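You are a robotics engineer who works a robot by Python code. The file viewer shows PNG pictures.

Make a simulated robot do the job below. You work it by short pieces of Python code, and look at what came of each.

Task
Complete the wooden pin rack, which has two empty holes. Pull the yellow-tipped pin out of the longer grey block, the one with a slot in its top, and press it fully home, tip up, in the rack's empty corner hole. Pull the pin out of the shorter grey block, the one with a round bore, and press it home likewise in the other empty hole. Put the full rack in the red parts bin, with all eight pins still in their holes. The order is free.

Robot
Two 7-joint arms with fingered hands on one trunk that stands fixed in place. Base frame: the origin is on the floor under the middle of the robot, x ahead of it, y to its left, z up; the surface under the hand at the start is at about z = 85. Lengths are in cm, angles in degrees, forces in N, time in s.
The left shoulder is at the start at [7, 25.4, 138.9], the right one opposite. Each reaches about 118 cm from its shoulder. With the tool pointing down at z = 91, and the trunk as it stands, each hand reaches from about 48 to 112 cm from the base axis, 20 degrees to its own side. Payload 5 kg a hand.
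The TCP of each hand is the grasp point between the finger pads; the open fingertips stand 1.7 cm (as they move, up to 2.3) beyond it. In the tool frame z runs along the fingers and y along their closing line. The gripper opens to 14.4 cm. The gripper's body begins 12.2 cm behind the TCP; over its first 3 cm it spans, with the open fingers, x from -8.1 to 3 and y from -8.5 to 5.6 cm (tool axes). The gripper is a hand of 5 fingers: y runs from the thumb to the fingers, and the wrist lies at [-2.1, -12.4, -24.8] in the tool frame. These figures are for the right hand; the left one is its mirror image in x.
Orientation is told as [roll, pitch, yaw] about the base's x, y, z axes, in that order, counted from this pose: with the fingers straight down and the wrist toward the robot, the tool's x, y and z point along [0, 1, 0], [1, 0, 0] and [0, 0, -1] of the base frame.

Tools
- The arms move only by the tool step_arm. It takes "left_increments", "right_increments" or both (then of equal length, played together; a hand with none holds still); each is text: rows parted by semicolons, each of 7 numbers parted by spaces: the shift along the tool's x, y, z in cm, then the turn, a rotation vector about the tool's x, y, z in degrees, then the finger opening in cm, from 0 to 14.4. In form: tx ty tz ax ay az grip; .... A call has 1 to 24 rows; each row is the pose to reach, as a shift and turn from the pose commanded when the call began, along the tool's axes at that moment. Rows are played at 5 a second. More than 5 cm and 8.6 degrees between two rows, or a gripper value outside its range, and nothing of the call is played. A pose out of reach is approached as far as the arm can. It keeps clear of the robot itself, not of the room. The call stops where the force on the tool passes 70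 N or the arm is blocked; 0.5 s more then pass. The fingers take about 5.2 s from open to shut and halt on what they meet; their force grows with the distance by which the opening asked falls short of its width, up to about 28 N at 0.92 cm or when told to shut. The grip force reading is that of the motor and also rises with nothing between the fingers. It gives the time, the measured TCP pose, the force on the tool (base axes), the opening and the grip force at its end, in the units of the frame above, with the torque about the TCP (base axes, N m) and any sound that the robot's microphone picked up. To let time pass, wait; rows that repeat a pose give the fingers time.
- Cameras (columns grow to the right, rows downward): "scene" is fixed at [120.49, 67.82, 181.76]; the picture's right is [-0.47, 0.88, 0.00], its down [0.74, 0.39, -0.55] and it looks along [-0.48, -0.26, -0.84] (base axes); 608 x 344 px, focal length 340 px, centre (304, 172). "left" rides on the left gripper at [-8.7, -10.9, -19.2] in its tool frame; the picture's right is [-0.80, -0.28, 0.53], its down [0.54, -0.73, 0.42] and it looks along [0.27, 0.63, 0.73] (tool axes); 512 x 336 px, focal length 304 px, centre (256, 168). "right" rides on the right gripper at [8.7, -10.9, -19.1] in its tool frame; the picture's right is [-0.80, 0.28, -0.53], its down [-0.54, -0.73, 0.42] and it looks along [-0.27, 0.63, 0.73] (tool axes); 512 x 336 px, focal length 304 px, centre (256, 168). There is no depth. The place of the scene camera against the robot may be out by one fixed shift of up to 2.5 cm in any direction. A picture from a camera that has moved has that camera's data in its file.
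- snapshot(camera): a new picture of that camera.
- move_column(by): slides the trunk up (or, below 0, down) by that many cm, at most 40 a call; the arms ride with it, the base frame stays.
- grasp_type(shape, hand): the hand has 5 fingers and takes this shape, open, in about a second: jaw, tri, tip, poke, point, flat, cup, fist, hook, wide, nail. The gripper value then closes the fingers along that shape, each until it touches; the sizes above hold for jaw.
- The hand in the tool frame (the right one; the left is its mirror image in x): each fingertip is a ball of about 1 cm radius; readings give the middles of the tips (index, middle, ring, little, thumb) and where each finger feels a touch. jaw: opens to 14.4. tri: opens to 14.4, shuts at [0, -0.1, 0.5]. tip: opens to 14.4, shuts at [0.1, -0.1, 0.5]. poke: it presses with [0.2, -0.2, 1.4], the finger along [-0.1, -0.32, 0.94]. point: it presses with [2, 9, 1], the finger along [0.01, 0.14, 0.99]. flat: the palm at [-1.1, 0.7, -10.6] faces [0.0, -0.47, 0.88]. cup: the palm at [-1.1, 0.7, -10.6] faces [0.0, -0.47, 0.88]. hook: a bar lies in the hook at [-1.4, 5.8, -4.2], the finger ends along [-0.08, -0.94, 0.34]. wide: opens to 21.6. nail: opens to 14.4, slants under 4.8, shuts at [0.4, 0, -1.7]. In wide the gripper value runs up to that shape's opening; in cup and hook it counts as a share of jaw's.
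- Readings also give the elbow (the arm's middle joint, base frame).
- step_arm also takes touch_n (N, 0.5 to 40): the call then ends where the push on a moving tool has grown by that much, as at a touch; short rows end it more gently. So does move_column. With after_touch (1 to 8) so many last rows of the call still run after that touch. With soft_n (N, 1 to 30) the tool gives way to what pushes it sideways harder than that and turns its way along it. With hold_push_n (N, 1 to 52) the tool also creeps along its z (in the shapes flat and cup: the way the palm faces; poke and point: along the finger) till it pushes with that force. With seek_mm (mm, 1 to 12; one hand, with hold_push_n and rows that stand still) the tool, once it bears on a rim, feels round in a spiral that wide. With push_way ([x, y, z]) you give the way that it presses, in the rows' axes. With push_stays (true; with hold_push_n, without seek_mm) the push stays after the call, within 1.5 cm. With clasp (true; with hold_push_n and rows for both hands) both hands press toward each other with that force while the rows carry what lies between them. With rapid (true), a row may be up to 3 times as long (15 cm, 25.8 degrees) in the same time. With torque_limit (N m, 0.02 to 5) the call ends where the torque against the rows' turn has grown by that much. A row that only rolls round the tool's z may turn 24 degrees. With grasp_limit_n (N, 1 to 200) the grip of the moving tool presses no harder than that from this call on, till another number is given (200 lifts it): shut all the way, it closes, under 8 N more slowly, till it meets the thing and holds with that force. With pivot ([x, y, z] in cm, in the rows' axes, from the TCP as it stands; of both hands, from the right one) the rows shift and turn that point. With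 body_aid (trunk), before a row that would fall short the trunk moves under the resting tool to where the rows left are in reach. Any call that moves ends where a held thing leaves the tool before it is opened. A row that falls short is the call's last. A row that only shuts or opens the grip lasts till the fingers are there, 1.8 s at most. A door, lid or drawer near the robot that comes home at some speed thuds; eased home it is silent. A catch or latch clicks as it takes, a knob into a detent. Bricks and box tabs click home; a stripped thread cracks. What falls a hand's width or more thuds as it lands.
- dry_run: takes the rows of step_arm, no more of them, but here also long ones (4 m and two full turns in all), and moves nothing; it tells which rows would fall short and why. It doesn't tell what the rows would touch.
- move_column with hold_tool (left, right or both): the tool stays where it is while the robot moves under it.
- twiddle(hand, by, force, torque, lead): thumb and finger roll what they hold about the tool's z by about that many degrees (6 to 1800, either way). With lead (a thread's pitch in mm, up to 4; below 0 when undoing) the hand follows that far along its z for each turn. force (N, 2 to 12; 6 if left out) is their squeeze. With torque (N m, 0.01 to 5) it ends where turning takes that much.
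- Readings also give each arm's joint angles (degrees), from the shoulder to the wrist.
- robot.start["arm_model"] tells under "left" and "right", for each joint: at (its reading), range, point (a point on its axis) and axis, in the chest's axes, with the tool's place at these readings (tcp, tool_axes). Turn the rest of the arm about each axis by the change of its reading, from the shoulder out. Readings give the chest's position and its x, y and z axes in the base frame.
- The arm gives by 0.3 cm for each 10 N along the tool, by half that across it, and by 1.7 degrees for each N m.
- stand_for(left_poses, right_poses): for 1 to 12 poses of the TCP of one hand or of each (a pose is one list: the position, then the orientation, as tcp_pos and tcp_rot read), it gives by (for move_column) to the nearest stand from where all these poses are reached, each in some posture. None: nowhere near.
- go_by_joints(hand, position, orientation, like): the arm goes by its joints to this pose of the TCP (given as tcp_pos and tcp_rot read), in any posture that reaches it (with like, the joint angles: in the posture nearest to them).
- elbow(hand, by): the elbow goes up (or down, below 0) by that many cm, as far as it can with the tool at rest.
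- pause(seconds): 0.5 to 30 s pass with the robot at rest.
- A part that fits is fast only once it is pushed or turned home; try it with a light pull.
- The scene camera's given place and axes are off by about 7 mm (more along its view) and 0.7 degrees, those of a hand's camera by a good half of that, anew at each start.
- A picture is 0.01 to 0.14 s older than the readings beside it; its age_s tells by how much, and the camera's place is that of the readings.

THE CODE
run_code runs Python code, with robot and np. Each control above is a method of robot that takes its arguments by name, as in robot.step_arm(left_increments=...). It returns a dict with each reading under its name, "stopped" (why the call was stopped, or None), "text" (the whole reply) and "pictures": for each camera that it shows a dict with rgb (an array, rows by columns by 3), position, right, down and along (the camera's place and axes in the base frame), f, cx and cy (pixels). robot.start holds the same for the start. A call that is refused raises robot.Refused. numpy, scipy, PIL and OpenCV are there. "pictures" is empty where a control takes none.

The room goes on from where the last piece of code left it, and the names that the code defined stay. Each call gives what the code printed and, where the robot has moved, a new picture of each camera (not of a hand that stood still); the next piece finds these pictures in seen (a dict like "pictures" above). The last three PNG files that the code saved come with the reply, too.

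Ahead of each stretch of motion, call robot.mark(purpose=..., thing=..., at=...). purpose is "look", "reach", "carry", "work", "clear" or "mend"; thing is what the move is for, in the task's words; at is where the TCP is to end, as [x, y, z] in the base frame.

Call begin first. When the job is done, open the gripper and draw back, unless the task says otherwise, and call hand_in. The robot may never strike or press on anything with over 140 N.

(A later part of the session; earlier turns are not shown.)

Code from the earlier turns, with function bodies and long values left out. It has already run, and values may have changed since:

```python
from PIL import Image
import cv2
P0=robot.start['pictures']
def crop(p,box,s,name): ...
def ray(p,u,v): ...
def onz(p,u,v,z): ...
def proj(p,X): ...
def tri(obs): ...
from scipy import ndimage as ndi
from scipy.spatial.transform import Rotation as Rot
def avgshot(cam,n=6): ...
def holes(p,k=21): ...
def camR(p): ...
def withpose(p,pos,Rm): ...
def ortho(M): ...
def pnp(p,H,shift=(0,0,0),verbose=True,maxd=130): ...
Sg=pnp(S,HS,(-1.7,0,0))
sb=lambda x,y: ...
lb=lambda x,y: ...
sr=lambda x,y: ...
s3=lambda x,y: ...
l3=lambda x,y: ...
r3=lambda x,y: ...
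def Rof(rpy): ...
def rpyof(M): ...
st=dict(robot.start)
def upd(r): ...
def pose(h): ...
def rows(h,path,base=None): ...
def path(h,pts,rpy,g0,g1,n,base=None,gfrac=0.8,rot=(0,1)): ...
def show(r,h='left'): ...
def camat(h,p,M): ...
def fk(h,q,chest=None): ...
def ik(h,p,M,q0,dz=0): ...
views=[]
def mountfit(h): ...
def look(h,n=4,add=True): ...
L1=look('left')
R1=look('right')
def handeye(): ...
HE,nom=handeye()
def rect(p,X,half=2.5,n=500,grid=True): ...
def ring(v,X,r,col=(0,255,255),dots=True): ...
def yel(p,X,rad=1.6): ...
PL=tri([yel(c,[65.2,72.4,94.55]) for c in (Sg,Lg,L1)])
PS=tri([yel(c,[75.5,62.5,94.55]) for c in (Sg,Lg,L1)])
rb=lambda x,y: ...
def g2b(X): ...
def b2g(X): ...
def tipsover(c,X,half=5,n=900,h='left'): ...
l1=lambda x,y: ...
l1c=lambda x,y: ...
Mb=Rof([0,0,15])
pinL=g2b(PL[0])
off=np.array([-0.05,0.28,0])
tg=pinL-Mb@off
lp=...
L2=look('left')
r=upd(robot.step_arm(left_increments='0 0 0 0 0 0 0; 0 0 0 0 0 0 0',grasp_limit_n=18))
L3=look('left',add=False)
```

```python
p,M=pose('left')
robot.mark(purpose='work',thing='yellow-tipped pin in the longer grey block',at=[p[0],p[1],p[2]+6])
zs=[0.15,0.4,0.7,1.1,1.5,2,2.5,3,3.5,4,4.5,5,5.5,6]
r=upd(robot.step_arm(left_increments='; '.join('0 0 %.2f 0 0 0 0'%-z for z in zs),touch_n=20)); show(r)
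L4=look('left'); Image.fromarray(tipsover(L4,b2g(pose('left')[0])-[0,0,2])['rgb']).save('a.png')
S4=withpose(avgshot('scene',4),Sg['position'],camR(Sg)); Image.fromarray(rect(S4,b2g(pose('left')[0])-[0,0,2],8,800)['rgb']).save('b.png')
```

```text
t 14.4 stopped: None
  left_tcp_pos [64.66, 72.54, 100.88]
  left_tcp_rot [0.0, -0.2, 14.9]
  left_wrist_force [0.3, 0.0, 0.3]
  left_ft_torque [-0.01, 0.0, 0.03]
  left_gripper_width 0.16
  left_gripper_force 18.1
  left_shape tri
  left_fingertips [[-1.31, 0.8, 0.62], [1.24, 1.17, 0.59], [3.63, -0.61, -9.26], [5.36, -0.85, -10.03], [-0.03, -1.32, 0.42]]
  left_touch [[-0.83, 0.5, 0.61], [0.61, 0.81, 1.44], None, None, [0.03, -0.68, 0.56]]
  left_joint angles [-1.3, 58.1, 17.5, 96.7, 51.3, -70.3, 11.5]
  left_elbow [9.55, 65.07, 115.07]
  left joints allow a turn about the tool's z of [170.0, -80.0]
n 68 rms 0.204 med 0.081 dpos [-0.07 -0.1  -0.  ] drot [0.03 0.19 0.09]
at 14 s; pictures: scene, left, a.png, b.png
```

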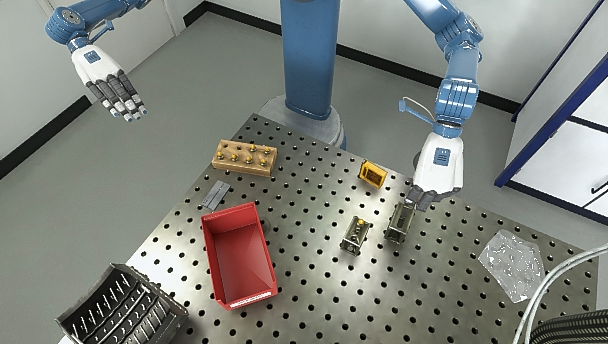

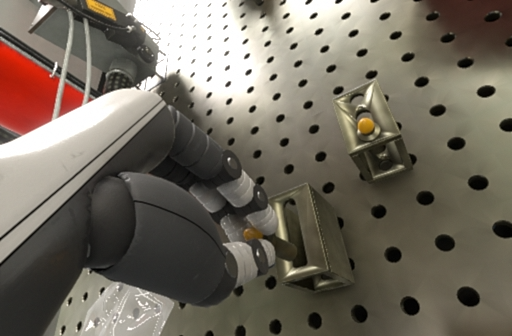

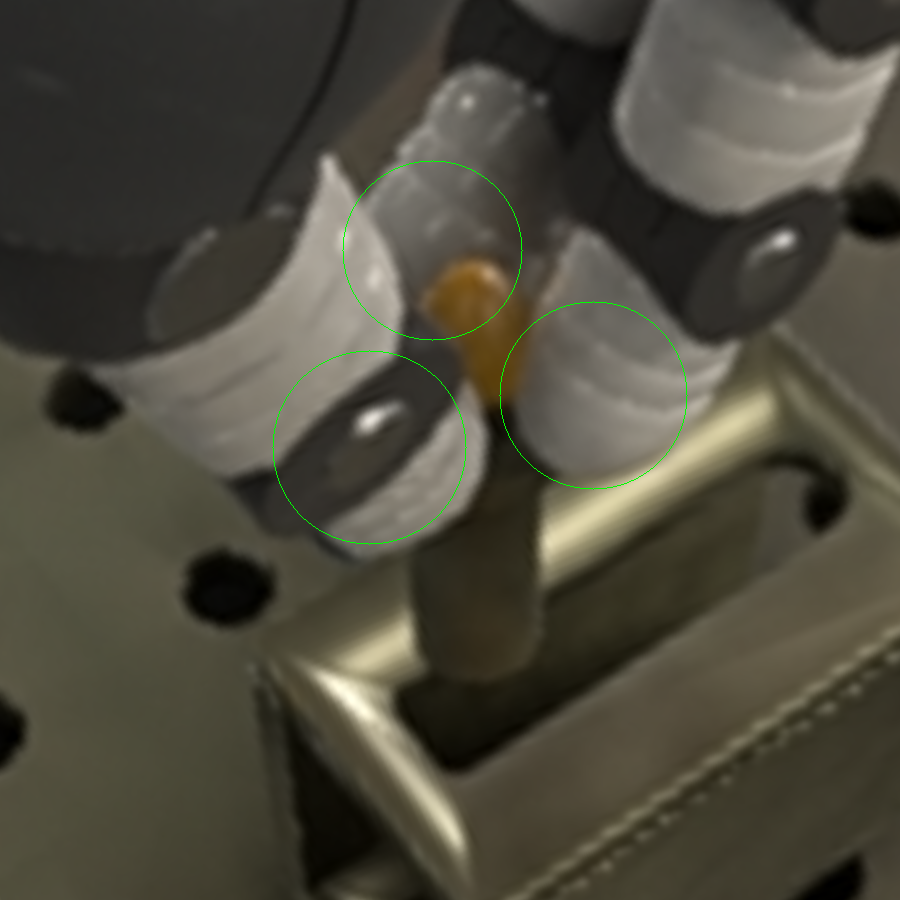

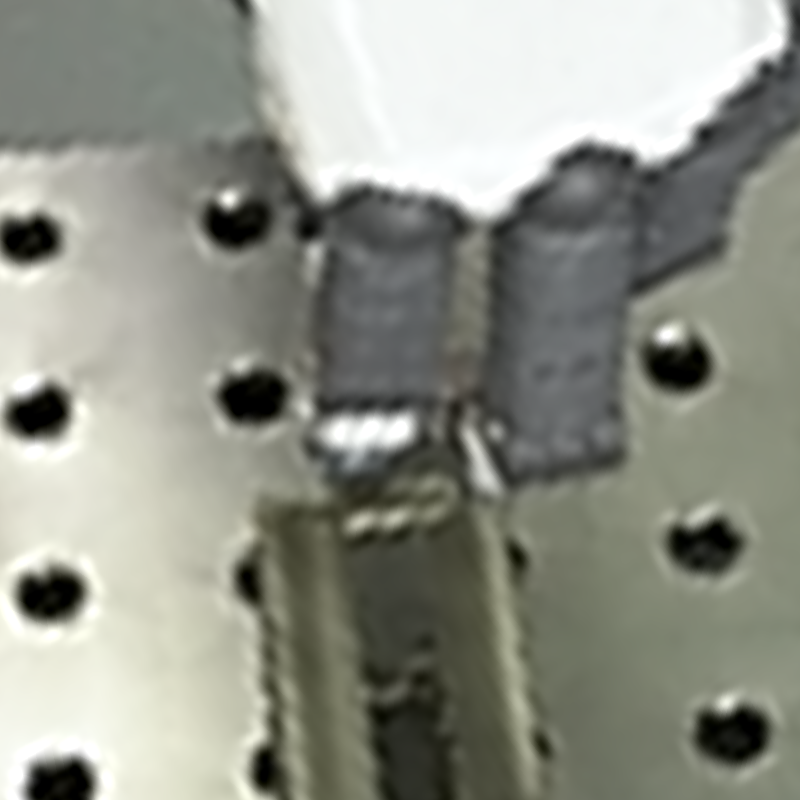

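```python
HE,nom=handeye()
H1=np.array([68.29,9.80,88.75]); H2=np.array([66.80,14.50,88.75])
h1=g2b(H1); print(h1)
robot.mark(purpose='carry',thing='pin from the longer block to the empty corner hole',at=[h1[0],h1[1],96.5])
lp=path('left',[(65,62,106),(h1[0],h1[1],108),(h1[0],h1[1],104),(h1[0],h1[1],96.5)],[0,0,-15],0,0,24)
r=upd(robot.step_arm(left_increments=rows('left',lp))); show(r)
L5=look('left'); R5=withpose(avgshot('right',4),R1['position'],camR(R1))
X=b2g(pose('left')[0])-[0,0,3.5]
vL=rect(L5,X,5,900); vR=rect(R5,X,6,900)
Image.fromarray(vL['rgb']).save('a.png'); Image.fromarray(vR['rgb']).save('b.png')
```

```text
grid->base [-0.47 -0.05  0.03 -0.14] L [-0.41  0.09 -0.26  0.31 -0.05  1.17] R [ 0.19 -0.18  0.2   0.56  0.05 -0.24]
sd [0.09 0.09 0.2  0.09 0.09 0.12 0.2  0.04 0.04 0.09 0.09 0.08 0.2  0.06 0.06 0.1 ]
[[-0.05 -0.04  0.14  0.05 -0.06  0.01]
 [-0.01  0.03 -0.08 -0.03 -0.11 -0.05]
 [ 0.   -0.02 -0.12 -0.01 -0.02 -0.02]
 [ 0.02 -0.03  0.07 -0.12  0.05  0.07]
 [ 0.05  0.07 -0.01 -0.04 -0.05 -0.06]
 [-0.02 -0.02 -0.01 -0.02  0.14  0.03]]
[67.75  9.76 88.78]
t 20.2 stopped: None
  left_tcp_pos [67.94, 9.76, 96.12]
  left_tcp_rot [-0.1, 0.0, -14.6]
  left_wrist_force [0.4, 0.3, -0.8]
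  left_ft_torque [0.01, -0.01, 0.03]
  left_gripper_width 0.11
  left_gripper_force 18.1
  left_shape tri
  left_fingertips [[-1.31, 0.8, 0.62], [1.34, 1.09, 0.61], [3.63, -0.61, -9.26], [5.36, -0.85, -10.03], [-0.1, -1.36, 0.39]]
  left_touch [[-0.69, 0.59, 0.68], [0.73, 0.67, 1.37], None, None, [-0.11, -0.73, 0.57]]
  left_joint angles [28.9, 26.8, -38.0, 117.3, 22.1, -87.9, 32.6]
  left_elbow [30.39, 44.51, 102.6]
  left joints allow a turn about the tool's z of [220.0, -50.0]
n 13 rms 0.432 med 0.137 dpos [0.24 0.2  0.49] drot [-0.37  0.13  0.27]
at 20 s; pictures: scene, left, a.png, b.png
```

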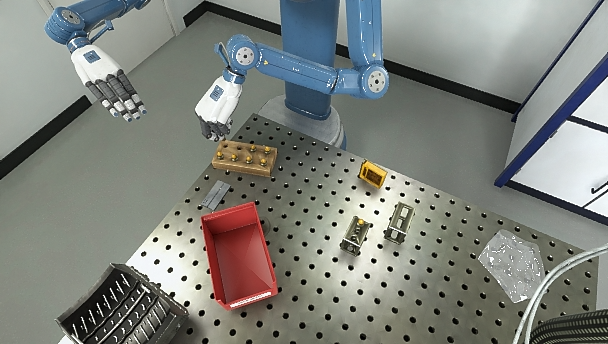

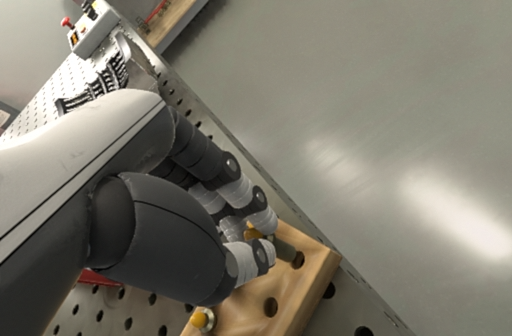

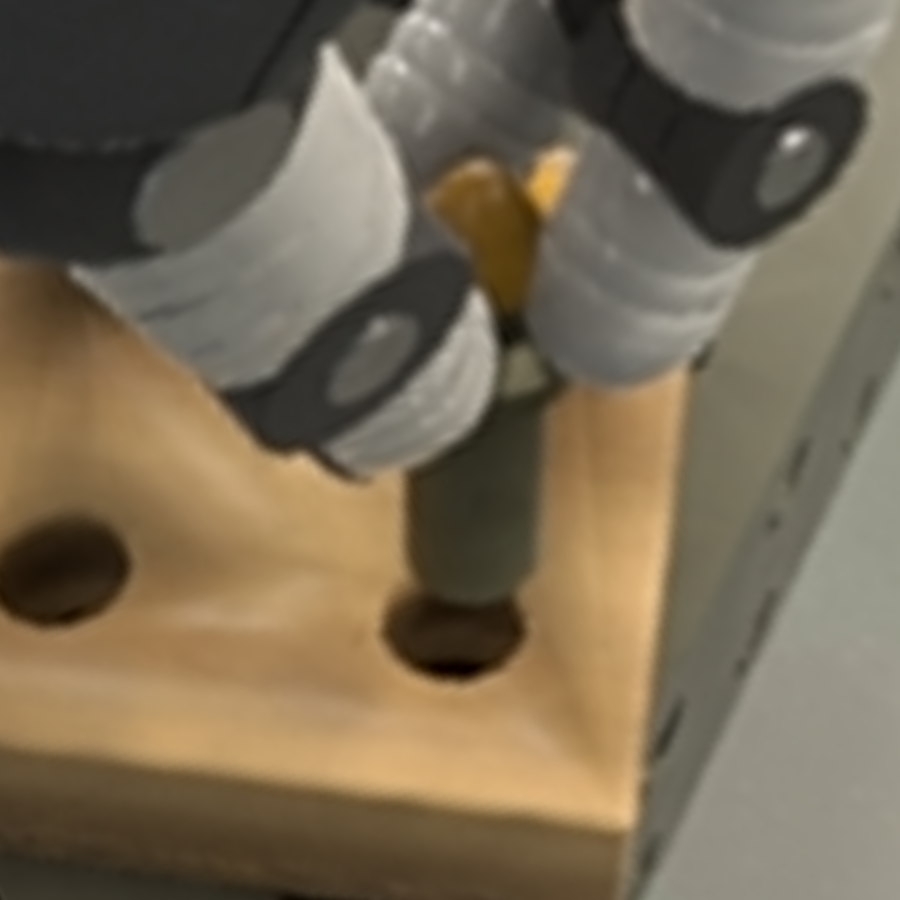

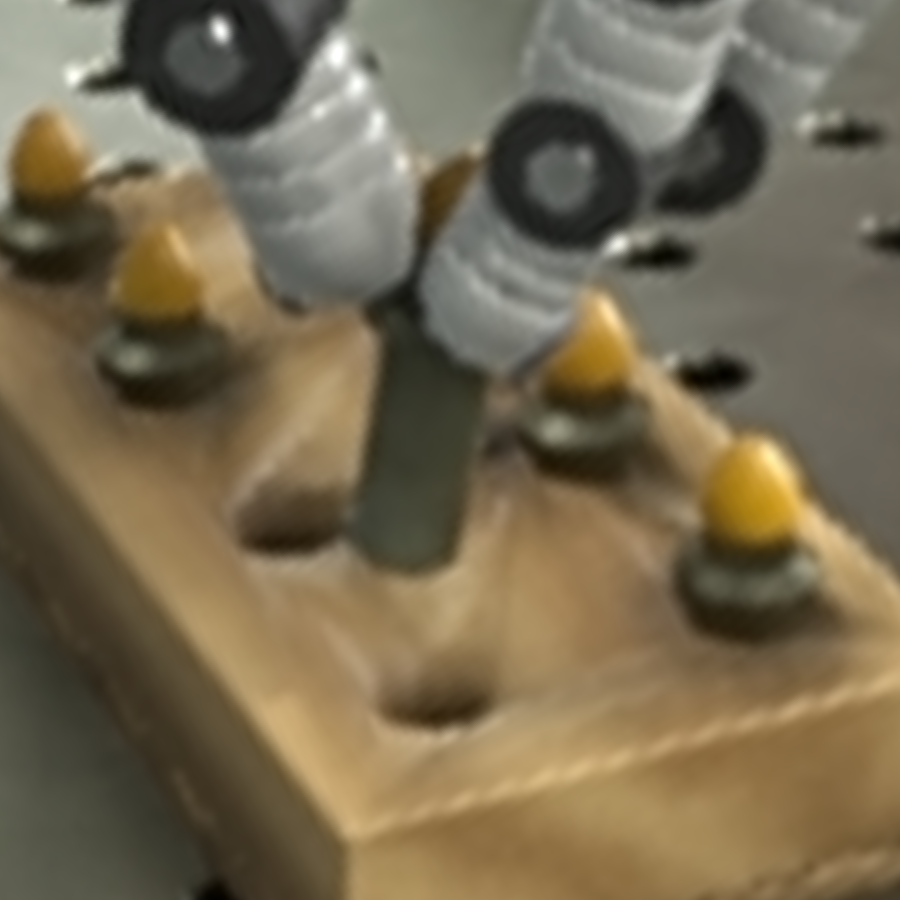

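```python
views.pop()
def mountcam(q,h='left'):
    M0=Rof(robot.start[h+'_tcp_rot']); M=q['M'] if 'M' in q else ortho(camR(q))@ortho(camR(P0[h])).T@M0
    p=q['tcp'] if 'tcp' in q else pose(h)[0]; k=4 if h=='left' else 10
    pc=p+M@(nom[h][0]+HE[k:k+3]); Rc=M@Rot.from_rotvec(HE[k+3:k+6],degrees=True).as_matrix()@nom[h][1]
    g=withpose(q,b2g(pc),Rot.from_euler('z',-HE[3],degrees=True).as_matrix()@Rc); g['tcp']=p; g['M']=M; return g
L5=mountcam(L5); vL=rect(L5,X,5,900)
def edges(v,ys,xc,w=110):
    a=v['rgb'][...,0].astype(float); out=[]
    for y in ys:
        row=a[y-2:y+3].mean(0); c=int(xc(y)); lo=np.median(row[c-30:c+30]); e=[]
        for s in(-1,1):
            seg=row[c:c+s*w:s]; gsm=np.gradient(ndi.gaussian_filter1d(seg,3)); i=25+np.argmax(gsm[25:]); e.append(c+s*i+.5)
        out.append([y+.5,*e])
    return np.array(out)
eL=edges(vL,range(430,560,12),lambda y:475,95); eR=edges(vR,range(350,550,12),lambda y:430-(y-380)*0.15,80)
print(eL.T,eR.T,sep='\n')
for v in (vL,vR):
    for H in (H1,H2): ring(v,H,0.8)
Image.fromarray(vL['rgb']).save('a.png'); Image.fromarray(vR['rgb']).save('b.png')
```

```text
[[430.5 442.5 454.5 466.5 478.5 490.5 502.5 514.5 526.5 538.5 550.5]
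 [434.5 450.5 445.5 429.5 403.5 403.5 403.5 402.5 403.5 403.5 402.5]
 [540.5 540.5 539.5 538.5 538.5 538.5 536.5 535.5 534.5 533.5 533.5]]
[[350.5 362.5 374.5 386.5 398.5 410.5 422.5 434.5 446.5 458.5 470.5 482.5 494.5 506.5 518.5 530.5 542.5]
 [378.5 379.5 377.5 374.5 372.5 370.5 368.5 365.5 363.5 362.5 360.5 357.5 356.5 356.5 356.5 358.5 349.5]
 [459.5 459.5 489.5 486.5 485.5 485.5 480.5 473.5 471.5 469.5 467.5 469.5 470.5 467.5 463.5 462.5 460.5]]
at 20 s; pictures: a.png, b.png
```

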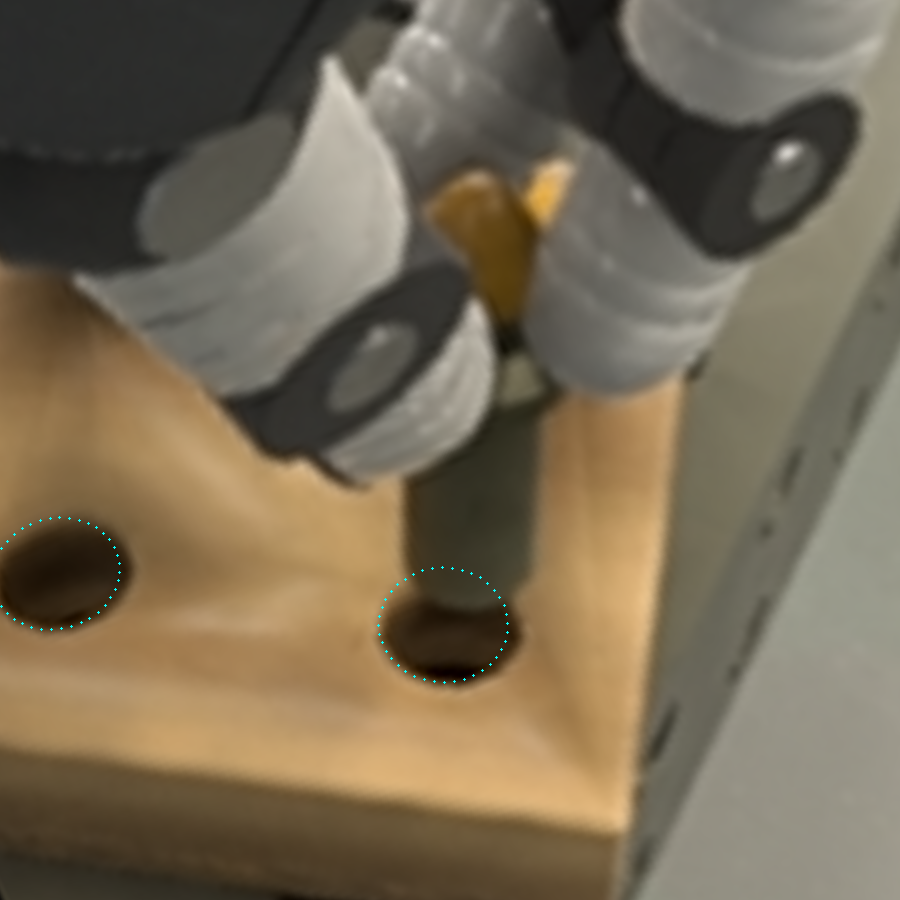

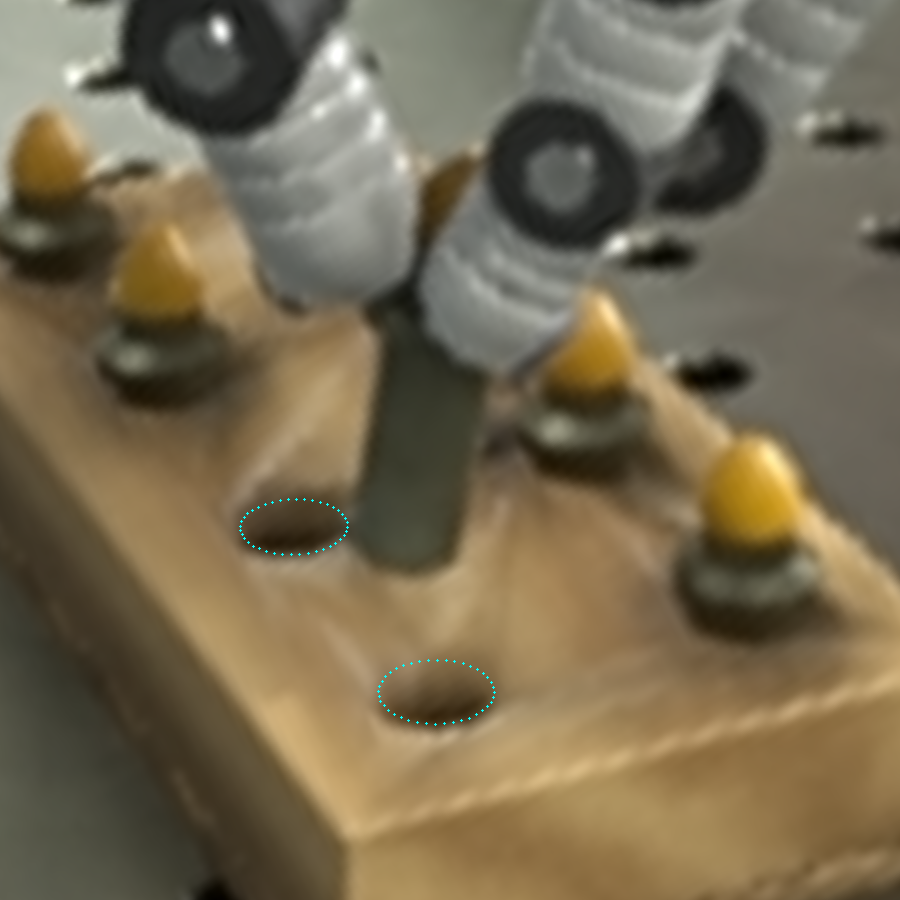

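```python
def shiftcam(v,H,uv):
    # move a view so that the point H falls on pixel uv
    o,d=ray(v,*uv); Y=o+d*((H-o)@d); w=dict(v); w['position']=v['position']+(H-Y); return w
def axis(vs,lines):
    ns=[np.cross(ray(v,*l[0])[1],ray(v,*l[1])[1]) for v,l in zip(vs,lines)]; ns=[n/np.linalg.norm(n) for n in ns]
    a=np.cross(*ns); a/=np.linalg.norm(a); a*=np.sign(a[2])
    at=lambda z: np.linalg.solve(np.array([*ns,[0,0,1]]),[ns[0]@vs[0]['position'],ns[1]@vs[1]['position'],z])
    return a,at
wL=shiftcam(vL,H1,(451,630)); wR=shiftcam(vR,H1,(435,695))
a,at=axis([wL,wR],[[(480,180),(468.5,545)],[(433.5,374),(408,530)]])
print(a,np.degrees(np.arccos(a[2])))
for z in (90.4,90.6,90.8,91,91.2,94.4,97.2): print(z,at(z),proj(wL,at(z)),proj(wR,at(z)))
p,M=L5['tcp'],L5['M']; print('axis in tool',M.T@a,'bottom in tool',M.T@(g2b(at(90.9))-p))
```

```text
[0.16 0.06 0.99] 9.922039244763207
90.4 [67.66  9.3  90.4 ] [466.   624.42] [393.77 617.06]
90.6 [67.69  9.31 90.6 ] [466.33 613.75] [395.93 603.82]
90.8 [67.73  9.32 90.8 ] [466.67 602.97] [398.11 590.53]
91 [67.76  9.34 91.  ] [467.02 592.07] [400.28 577.2 ]
91.2 [67.79  9.35 91.2 ] [467.36 581.05] [402.47 563.82]
94.4 [68.31  9.55 94.4 ] [473.49 386.71] [438.54 343.16]
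97.2 [68.77  9.73 97.2 ] [479.9  183.25] [471.87 139.29]
axis in tool [ 0.1   0.14 -0.99] bottom in tool [-0.65 -0.58  5.19]
at 20 s; pictures: none, as the robot has not moved
```

```python
Bg=at(91.33); bt=M.T@(g2b(Bg)-p); a_t=M.T@a
def upright(a): 
    c=np.cross(a,[0,0,1.]); return Rot.from_rotvec(c/np.linalg.norm(c)*np.arccos(a[2])).as_matrix()
M1=upright(a)@M; p1=g2b(H1+[0,0,0.6])-M1@bt; print(p1,rpyof(M1))
robot.mark(purpose='carry',thing='pin from the longer block to the empty corner hole',at=list(p1))
lp=path('left',[p1],rpyof(M1),0,0,6,base=(p,M))
r=upd(robot.step_arm(left_increments=rows('left',lp,base=(p,M)))); show(r)
def both(X,hl=4,hr=4.5):
    l=mountcam(avgshot('left',3)); rr=withpose(avgshot('right',4),R1['position'],camR(R1))
    return rect(l,X,hl,900),rect(rr,X,hr,900),l,rr
vL,vR,L6,R6=both(H1+[0,0,2.5])
for v in (vL,vR):
    ring(v,H1,0.8)
    for z in np.arange(0,7,0.25):
        u=proj(v,H1+[0,0,z]); cv2.circle(v['rgb'],(int(u[0]),int(u[1])),1,(255,0,0),-1)
Image.fromarray(vL['rgb']).save('a.png'); Image.fromarray(vR['rgb']).save('b.png')
```

```text
[67.64  9.9  94.2 ] [  6.02  -7.88 -15.21]
t 21.7 stopped: None
  left_tcp_pos [67.43, 9.82, 94.38]
  left_tcp_rot [6.0, -8.0, -15.2]
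  left_wrist_force [0.4, -0.3, -0.5]
  left_ft_torque [0.01, -0.01, 0.03]
  left_gripper_width 0.06
  left_gripper_force 17.9
  left_shape tri
  left_fingertips [[-1.31, 0.8, 0.62], [1.34, 1.09, 0.61], [3.63, -0.61, -9.26], [5.36, -0.85, -10.03], [0.03, -1.44, 0.41]]
  left_touch [[-0.66, 0.5, 0.6], [0.7, 0.75, 1.44], None, None, [0.04, -0.71, 0.62]]
  left_joint angles [24.6, 28.5, -41.9, 120.6, 9.6, -81.7, 33.8]
  left_elbow [26.99, 45.78, 101.67]
  left joints allow a turn about the tool's z of [240.0, -80.0]
at 22 s; pictures: scene, left, a.png, b.png
```

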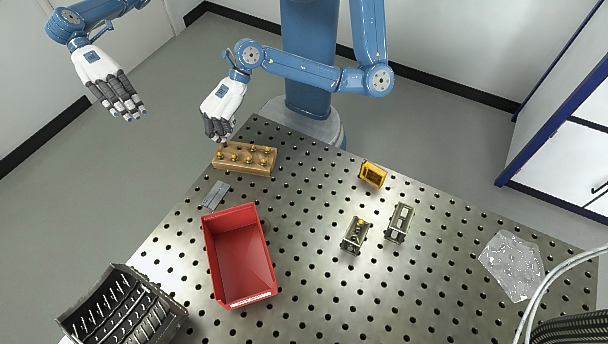

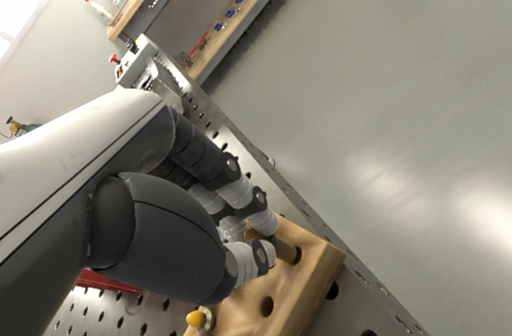

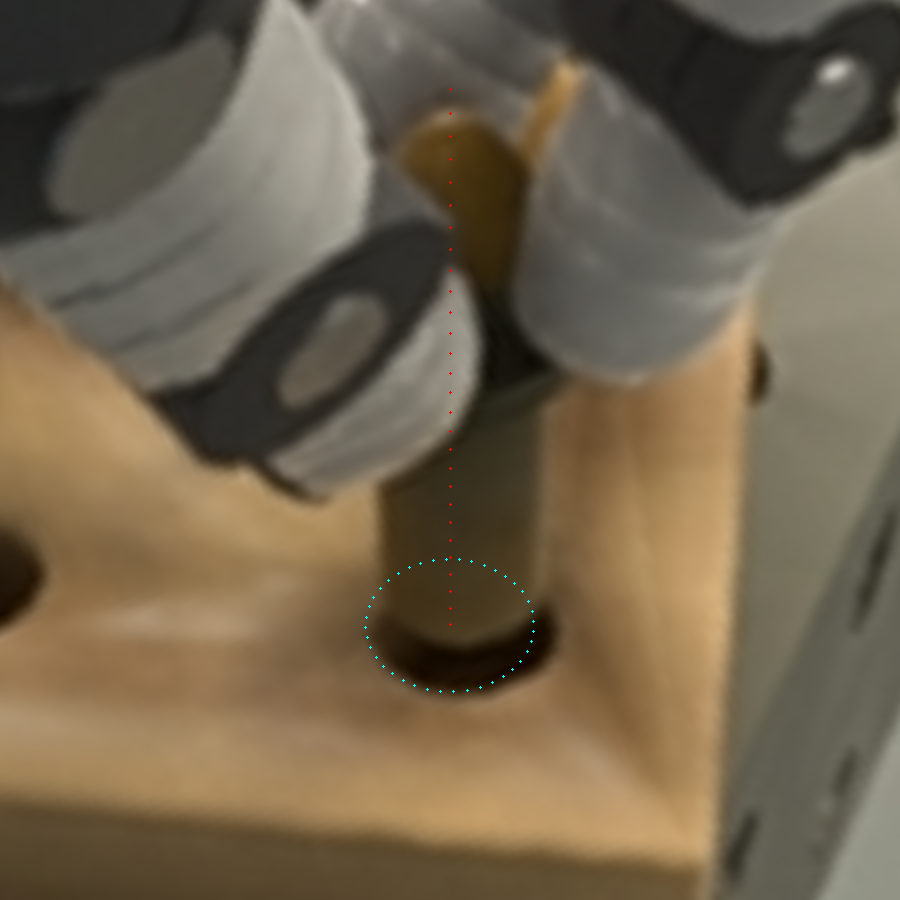

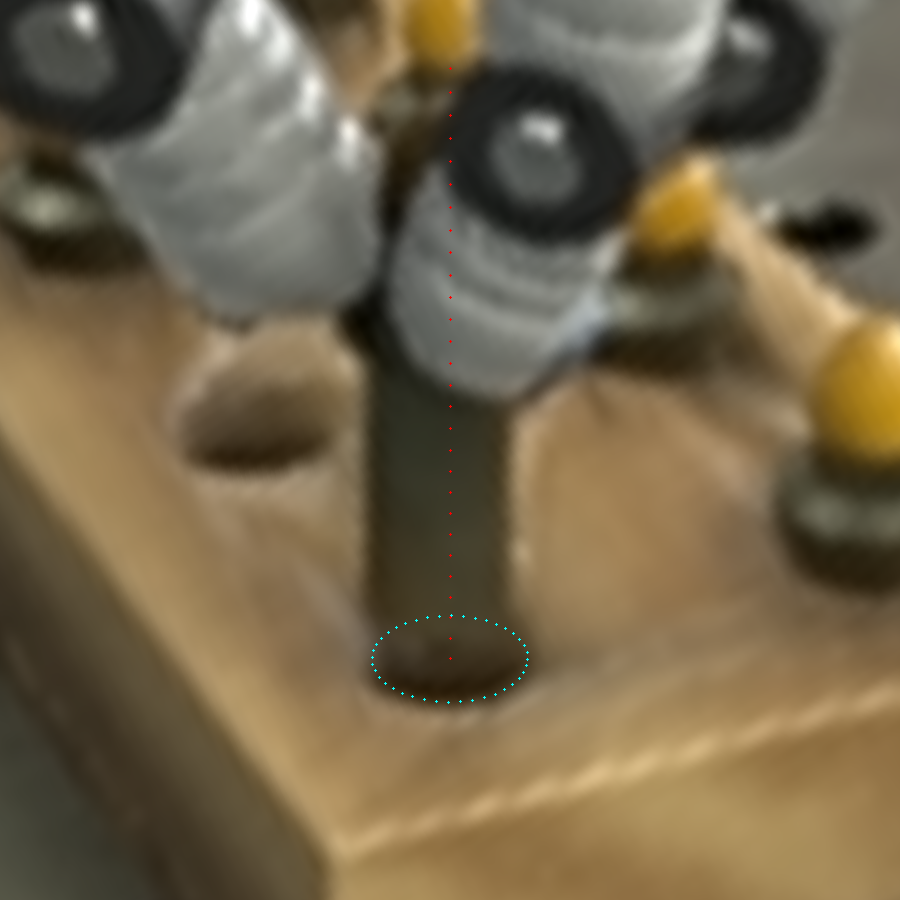

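```python
def rel(ds,g,h='left'):
    p,M=pose(h); gs=g if hasattr(g,'__len__') else [g]*len(ds)
    return rows(h,[(p+np.array(d,float),M,gg) for d,gg in zip(ds,gs)])
p,M=pose('left')
robot.mark(purpose='work',thing='press the pin home in the empty corner hole',at=list(p+[0.11,0,-3.9]))
ds=[(0.11,0,-z) for z in (0.15,0.35,0.55,0.75,0.95,1.2,1.6,2.0,2.4,2.8,3.1,3.35,3.55,3.7,3.85,4.0,4.15,4.3)]
r=upd(robot.step_arm(left_increments=rel(ds,0),touch_n=5)); show(r)
vL,vR,L7,R7=both(H1+[0,0,1.5]); Image.fromarray(vL['rgb']).save('a.png'); Image.fromarray(vR['rgb']).save('b.png')
```

```text
t 25.5 stopped: stopped in row 16 (left hand): the force on the tool changed by as much as was asked; the commanded pose now lies on the row's line, as far along as the tool got
  left_tcp_pos [67.76, 9.92, 90.81]
  left_tcp_rot [6.0, -7.9, -15.2]
  left_wrist_force [0.1, 0.6, 0.9]
  left_ft_torque [0.06, 0.03, -0.04]
  left_gripper_width 0.03
  left_gripper_force 17.6
  left_shape tri
  left_fingertips [[-1.31, 0.8, 0.62], [1.34, 1.09, 0.61], [3.63, -0.61, -9.26], [5.36, -0.85, -10.03], [0.0, -1.4, 0.48]]
  left_touch [[-0.68, 0.49, 0.6], [0.74, 0.62, 1.51], None, None, [0.08, -0.71, 0.56]]
  left_joint angles [22.5, 28.3, -42.6, 117.8, 7.6, -77.6, 34.0]
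  left_elbow [25.69, 45.53, 100.82]
  left joints allow a turn about the tool's z of [230.0, -80.0]
  stopped in row 16 (left hand) the force on the tool changed by as much as was asked; the commanded pose now lies on the row's line, as far along as the tool got
at 25 s; pictures: scene, left, a.png, b.png
```

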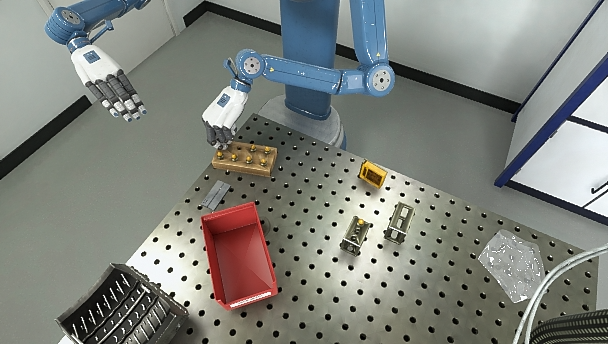

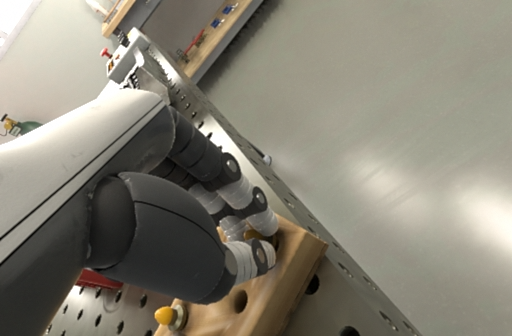

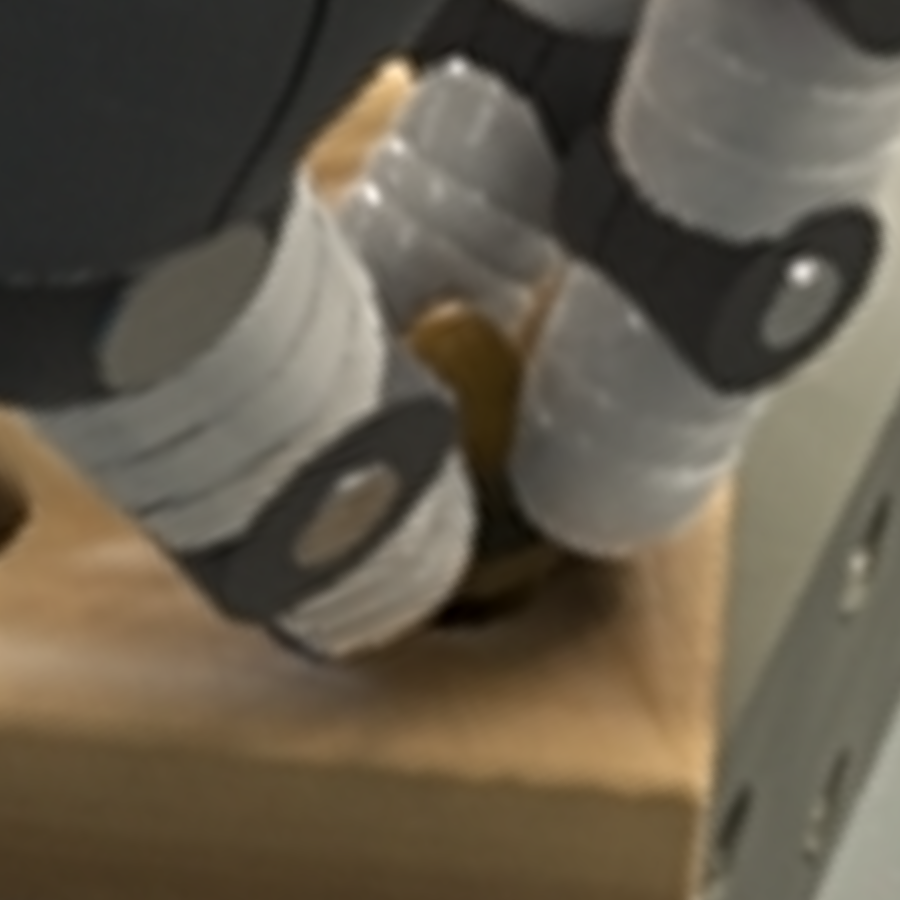

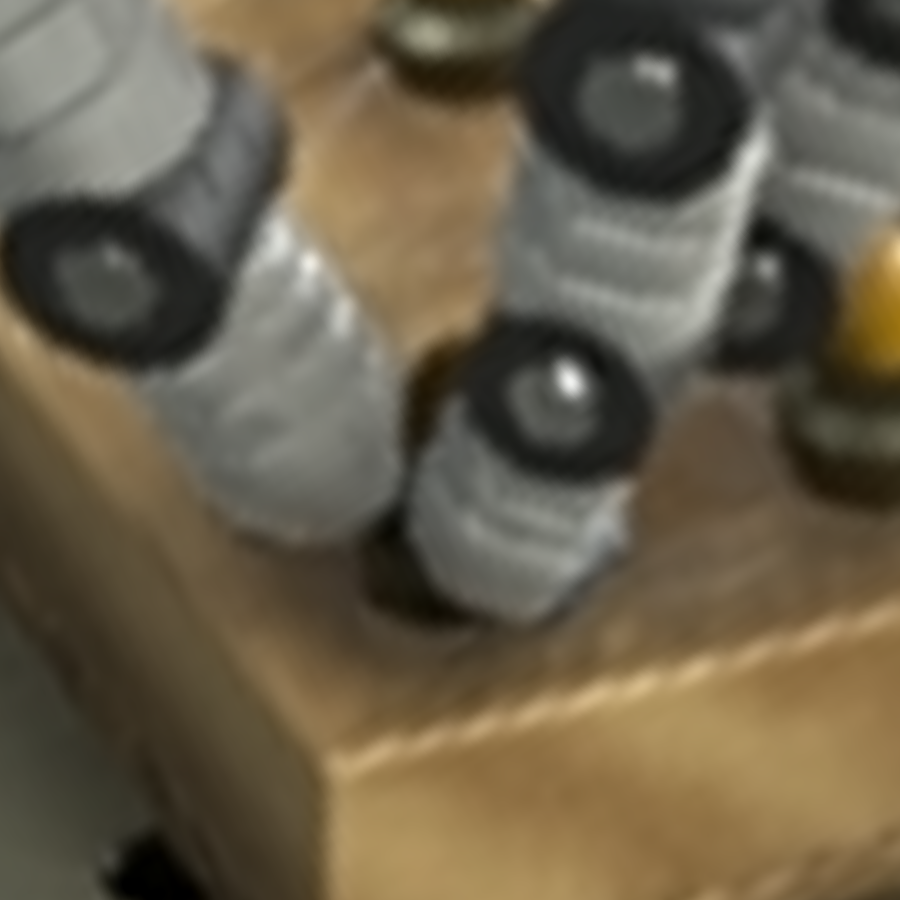

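```python
ds=[(0,0,-z) for z in np.arange(0.12,1.3,0.12)]
r=upd(robot.step_arm(left_increments=rel(ds,0),touch_n=20)); print(r['text'])
vL,vR,L8,R8=both(H1+[0,0,1.5]); Image.fromarray(vL['rgb']).save('a.png'); Image.fromarray(vR['rgb']).save('b.png')
```

```text
time_s: 28.2
left_tcp_pos: [67.89, 9.75, 90.62]
left_tcp_rot: [6.0, -8.3, -15.2]
left_wrist_force: [-0.3, -0.1, 1.9]
left_ft_torque: [0.04, 0.01, 0.01]
left_gripper_width: 0.21
left_gripper_force: 17.9
left_shape: tri
left_fingertips: [[-1.31, 0.8, 0.62], [1.2, 1.21, 0.64], [3.63, -0.61, -9.26], [5.36, -0.85, -10.03], [0.07, -1.28, 0.35]]
left_touch: [[-0.68, 0.56, 0.6], [0.64, 0.78, 1.18], -, -, [-0.02, -0.68, 0.61]]
left_joint angles: [22.2, 28.3, -42.5, 117.8, 7.2, -77.2, 34.0]
left_elbow: [25.45, 45.27, 100.82]
right_tcp_pos: [75.87, -18.04, 102.02]
right_tcp_rot: [-0.2, -20.0, 72.0]
right_wrist_force: [0.2, -0.2, 0.1]
right_ft_torque: [-0.02, 0.02, 0.0]
right_gripper_width: 14.41
right_gripper_force: 0.1
right_shape: jaw
right_fingertips: [[0.87, 8.13, 0.49], [-1.59, 8.19, 0.6], [-3.98, 8.24, -0.02], [-6.05, 8.02, -2.68], [0.01, -8.27, 0.32]]
right_joint angles: [36.2, 37.8, -27.9, 92.3, 90.2, -68.4, -49.0]
right_elbow: [32.0, -52.75, 110.22]
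left joints allow a turn about the tool's z of: [230.0, -80.0]
trunk travel left (down, up): [-48.7, 45.3]
chest position: [0.72, -0.14, 138.78]
chest axes: [[1.0, 0.0, -0.0048], [0.0, 1.0, 0.0007], [0.0048, -0.0007, 1.0]]
stopped in row 10 (left hand): the force on the tool changed by as much as was asked; the commanded pose now lies on the row's line, as far along as the tool got
at 28 s; pictures: scene, a.png, b.png
```

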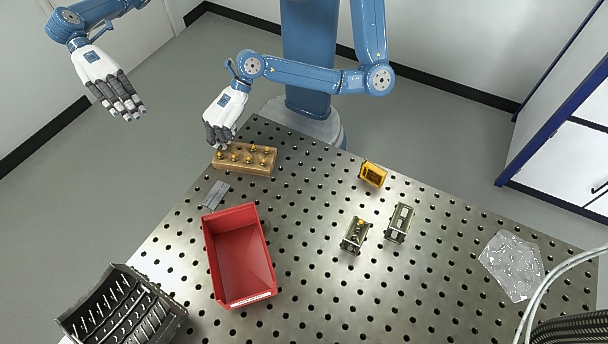

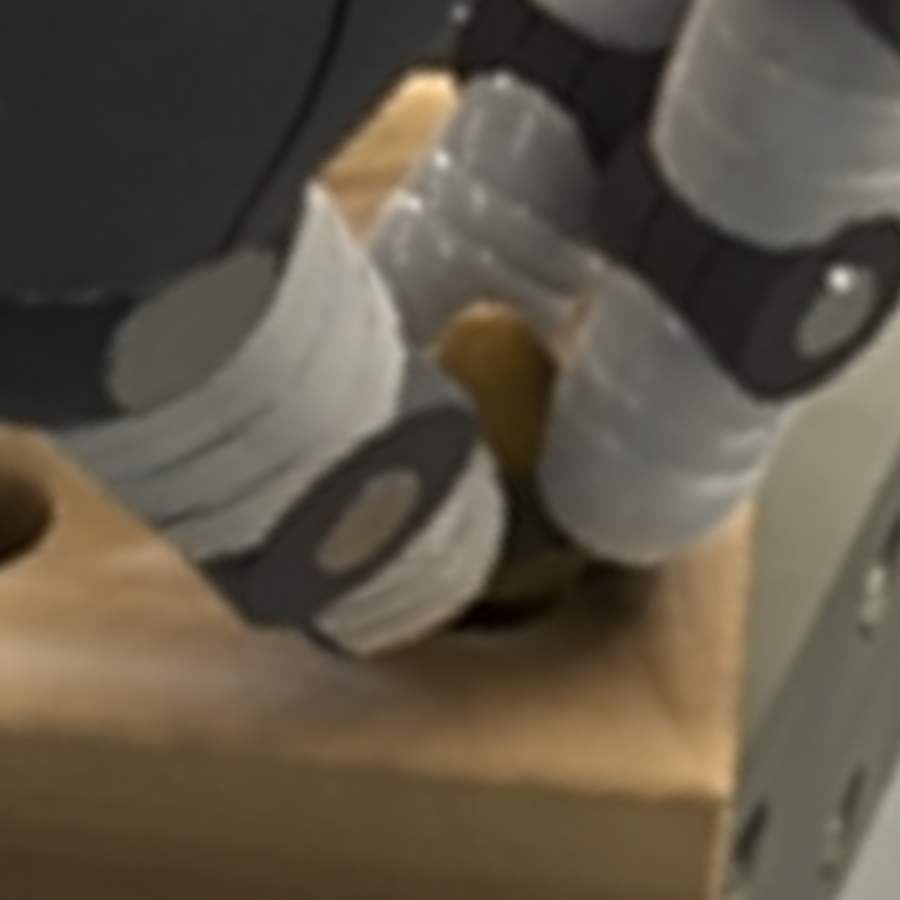

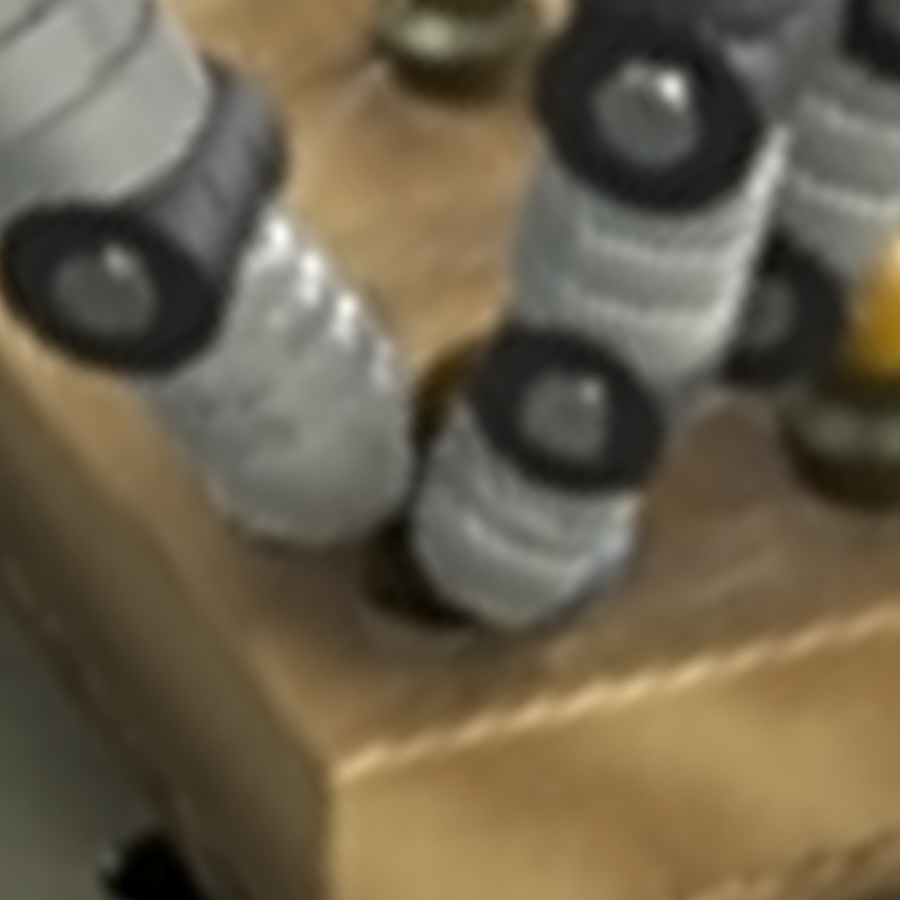

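```python
def scale(v,H,z0=0,z1=3.6):
    for z in np.arange(z0,z1,0.5):
        u=proj(v,H+[0,0,z]); cv2.line(v['rgb'],(int(u[0])-12,int(u[1])),(int(u[0])+12,int(u[1])),(255,0,0),1); cv2.putText(v['rgb'],'%.1f'%z,(int(u[0])+15,int(u[1])+4),0,0.45,(255,0,0),1)
u_=(H2-H1)/np.linalg.norm(H2-H1); u_=np.array([-0.3015,0.9535,0]); v_=np.array([u_[1],-u_[0],0])
Hs={(i,j):H1+5*i*u_+5*j*v_ for i in range(4) for j in range(2)}
ims=[]
for c,k in((L7,(0,0)),(L7,(2,0)),(L7,(1,0)),(R8,(0,0)),(R8,(0,1)),(R1,(2,0))):
    v=rect(c,Hs[k]+[0,0,1.3],2.3,520); v['rgb']=(255*(v['rgb']/255.)**0.65).astype(np.uint8); ring(v,Hs[k],0.8); scale(v,Hs[k]); ims.append(v['rgb'])
Image.fromarray(np.vstack([np.hstack(ims[:3]),np.hstack(ims[3:])])).save('a.png')
```

```text
at 28 s; pictures: a.png
```

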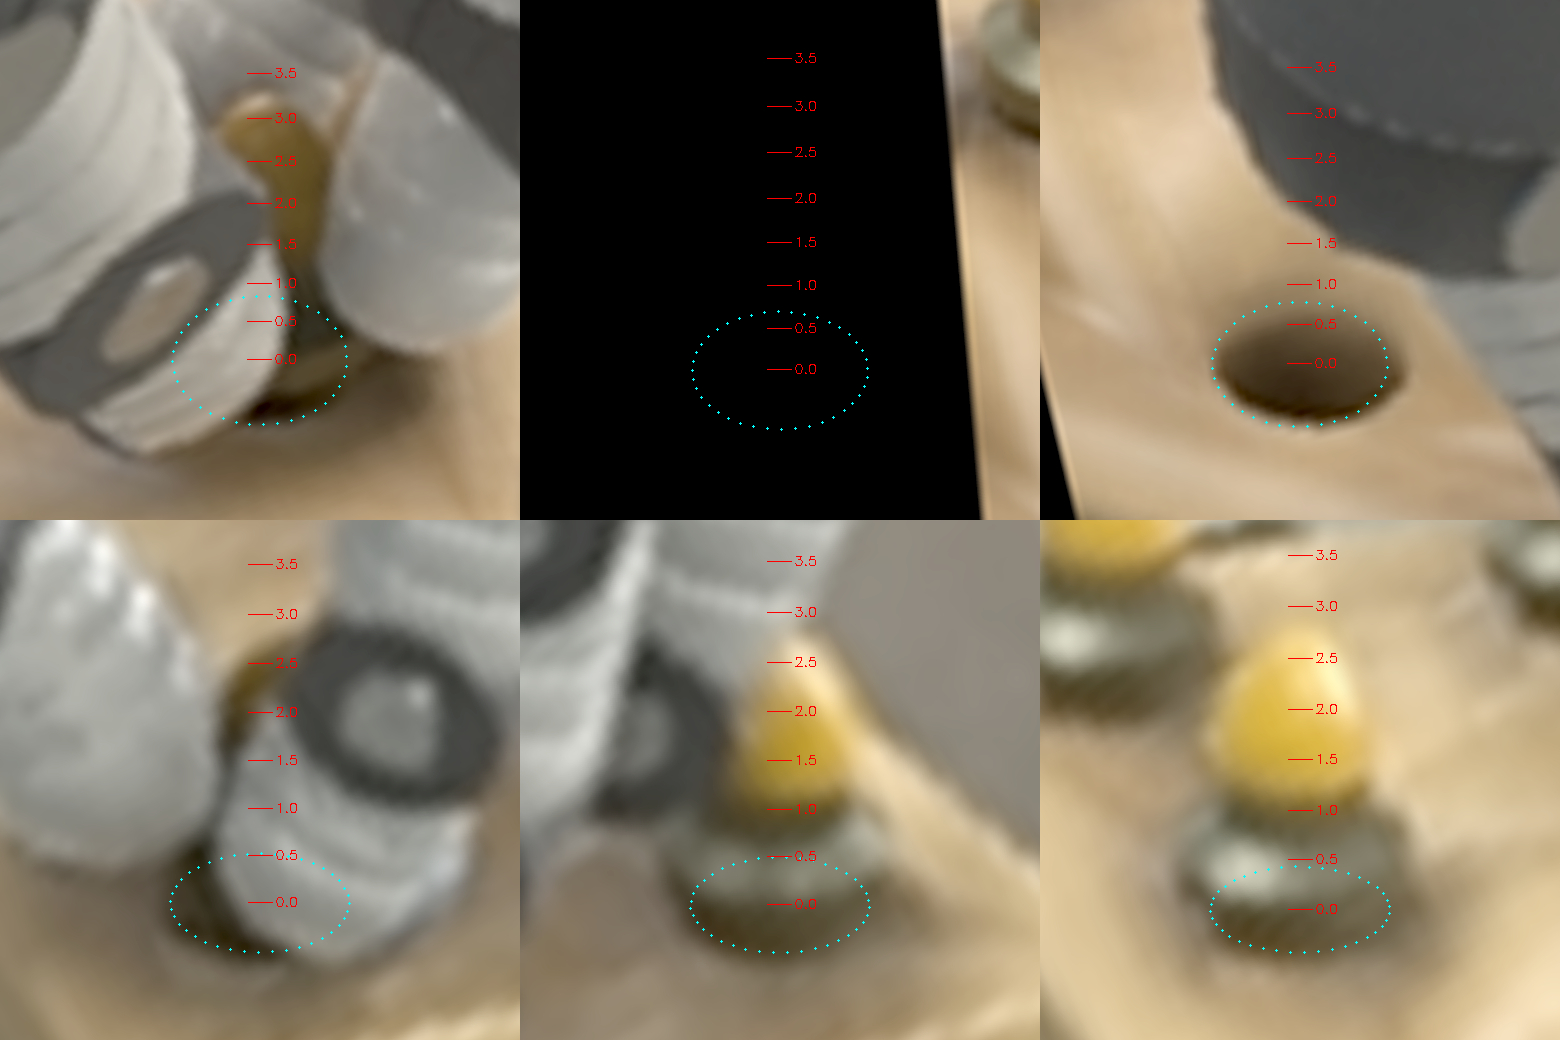

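```python
ims=[]
for c,k in((L7,(0,0)),(L7,(2,1)),(L6,(2,0)),(L8,(0,0)),(L8,(2,1)),(L5,(2,0))):
    v=rect(c,Hs[k]+[0,0,1.3],2.3,520); v['rgb']=(255*(v['rgb']/255.)**0.6).astype(np.uint8); ring(v,Hs[k],0.8); scale(v,Hs[k]); ims.append(v['rgb'])
Image.fromarray(np.vstack([np.hstack(ims[:3]),np.hstack(ims[3:])])).save('a.png')
crop(L8,(130,200,350,336),6,'b.png')
```

```text
at 28 s; pictures: a.png, b.png
```

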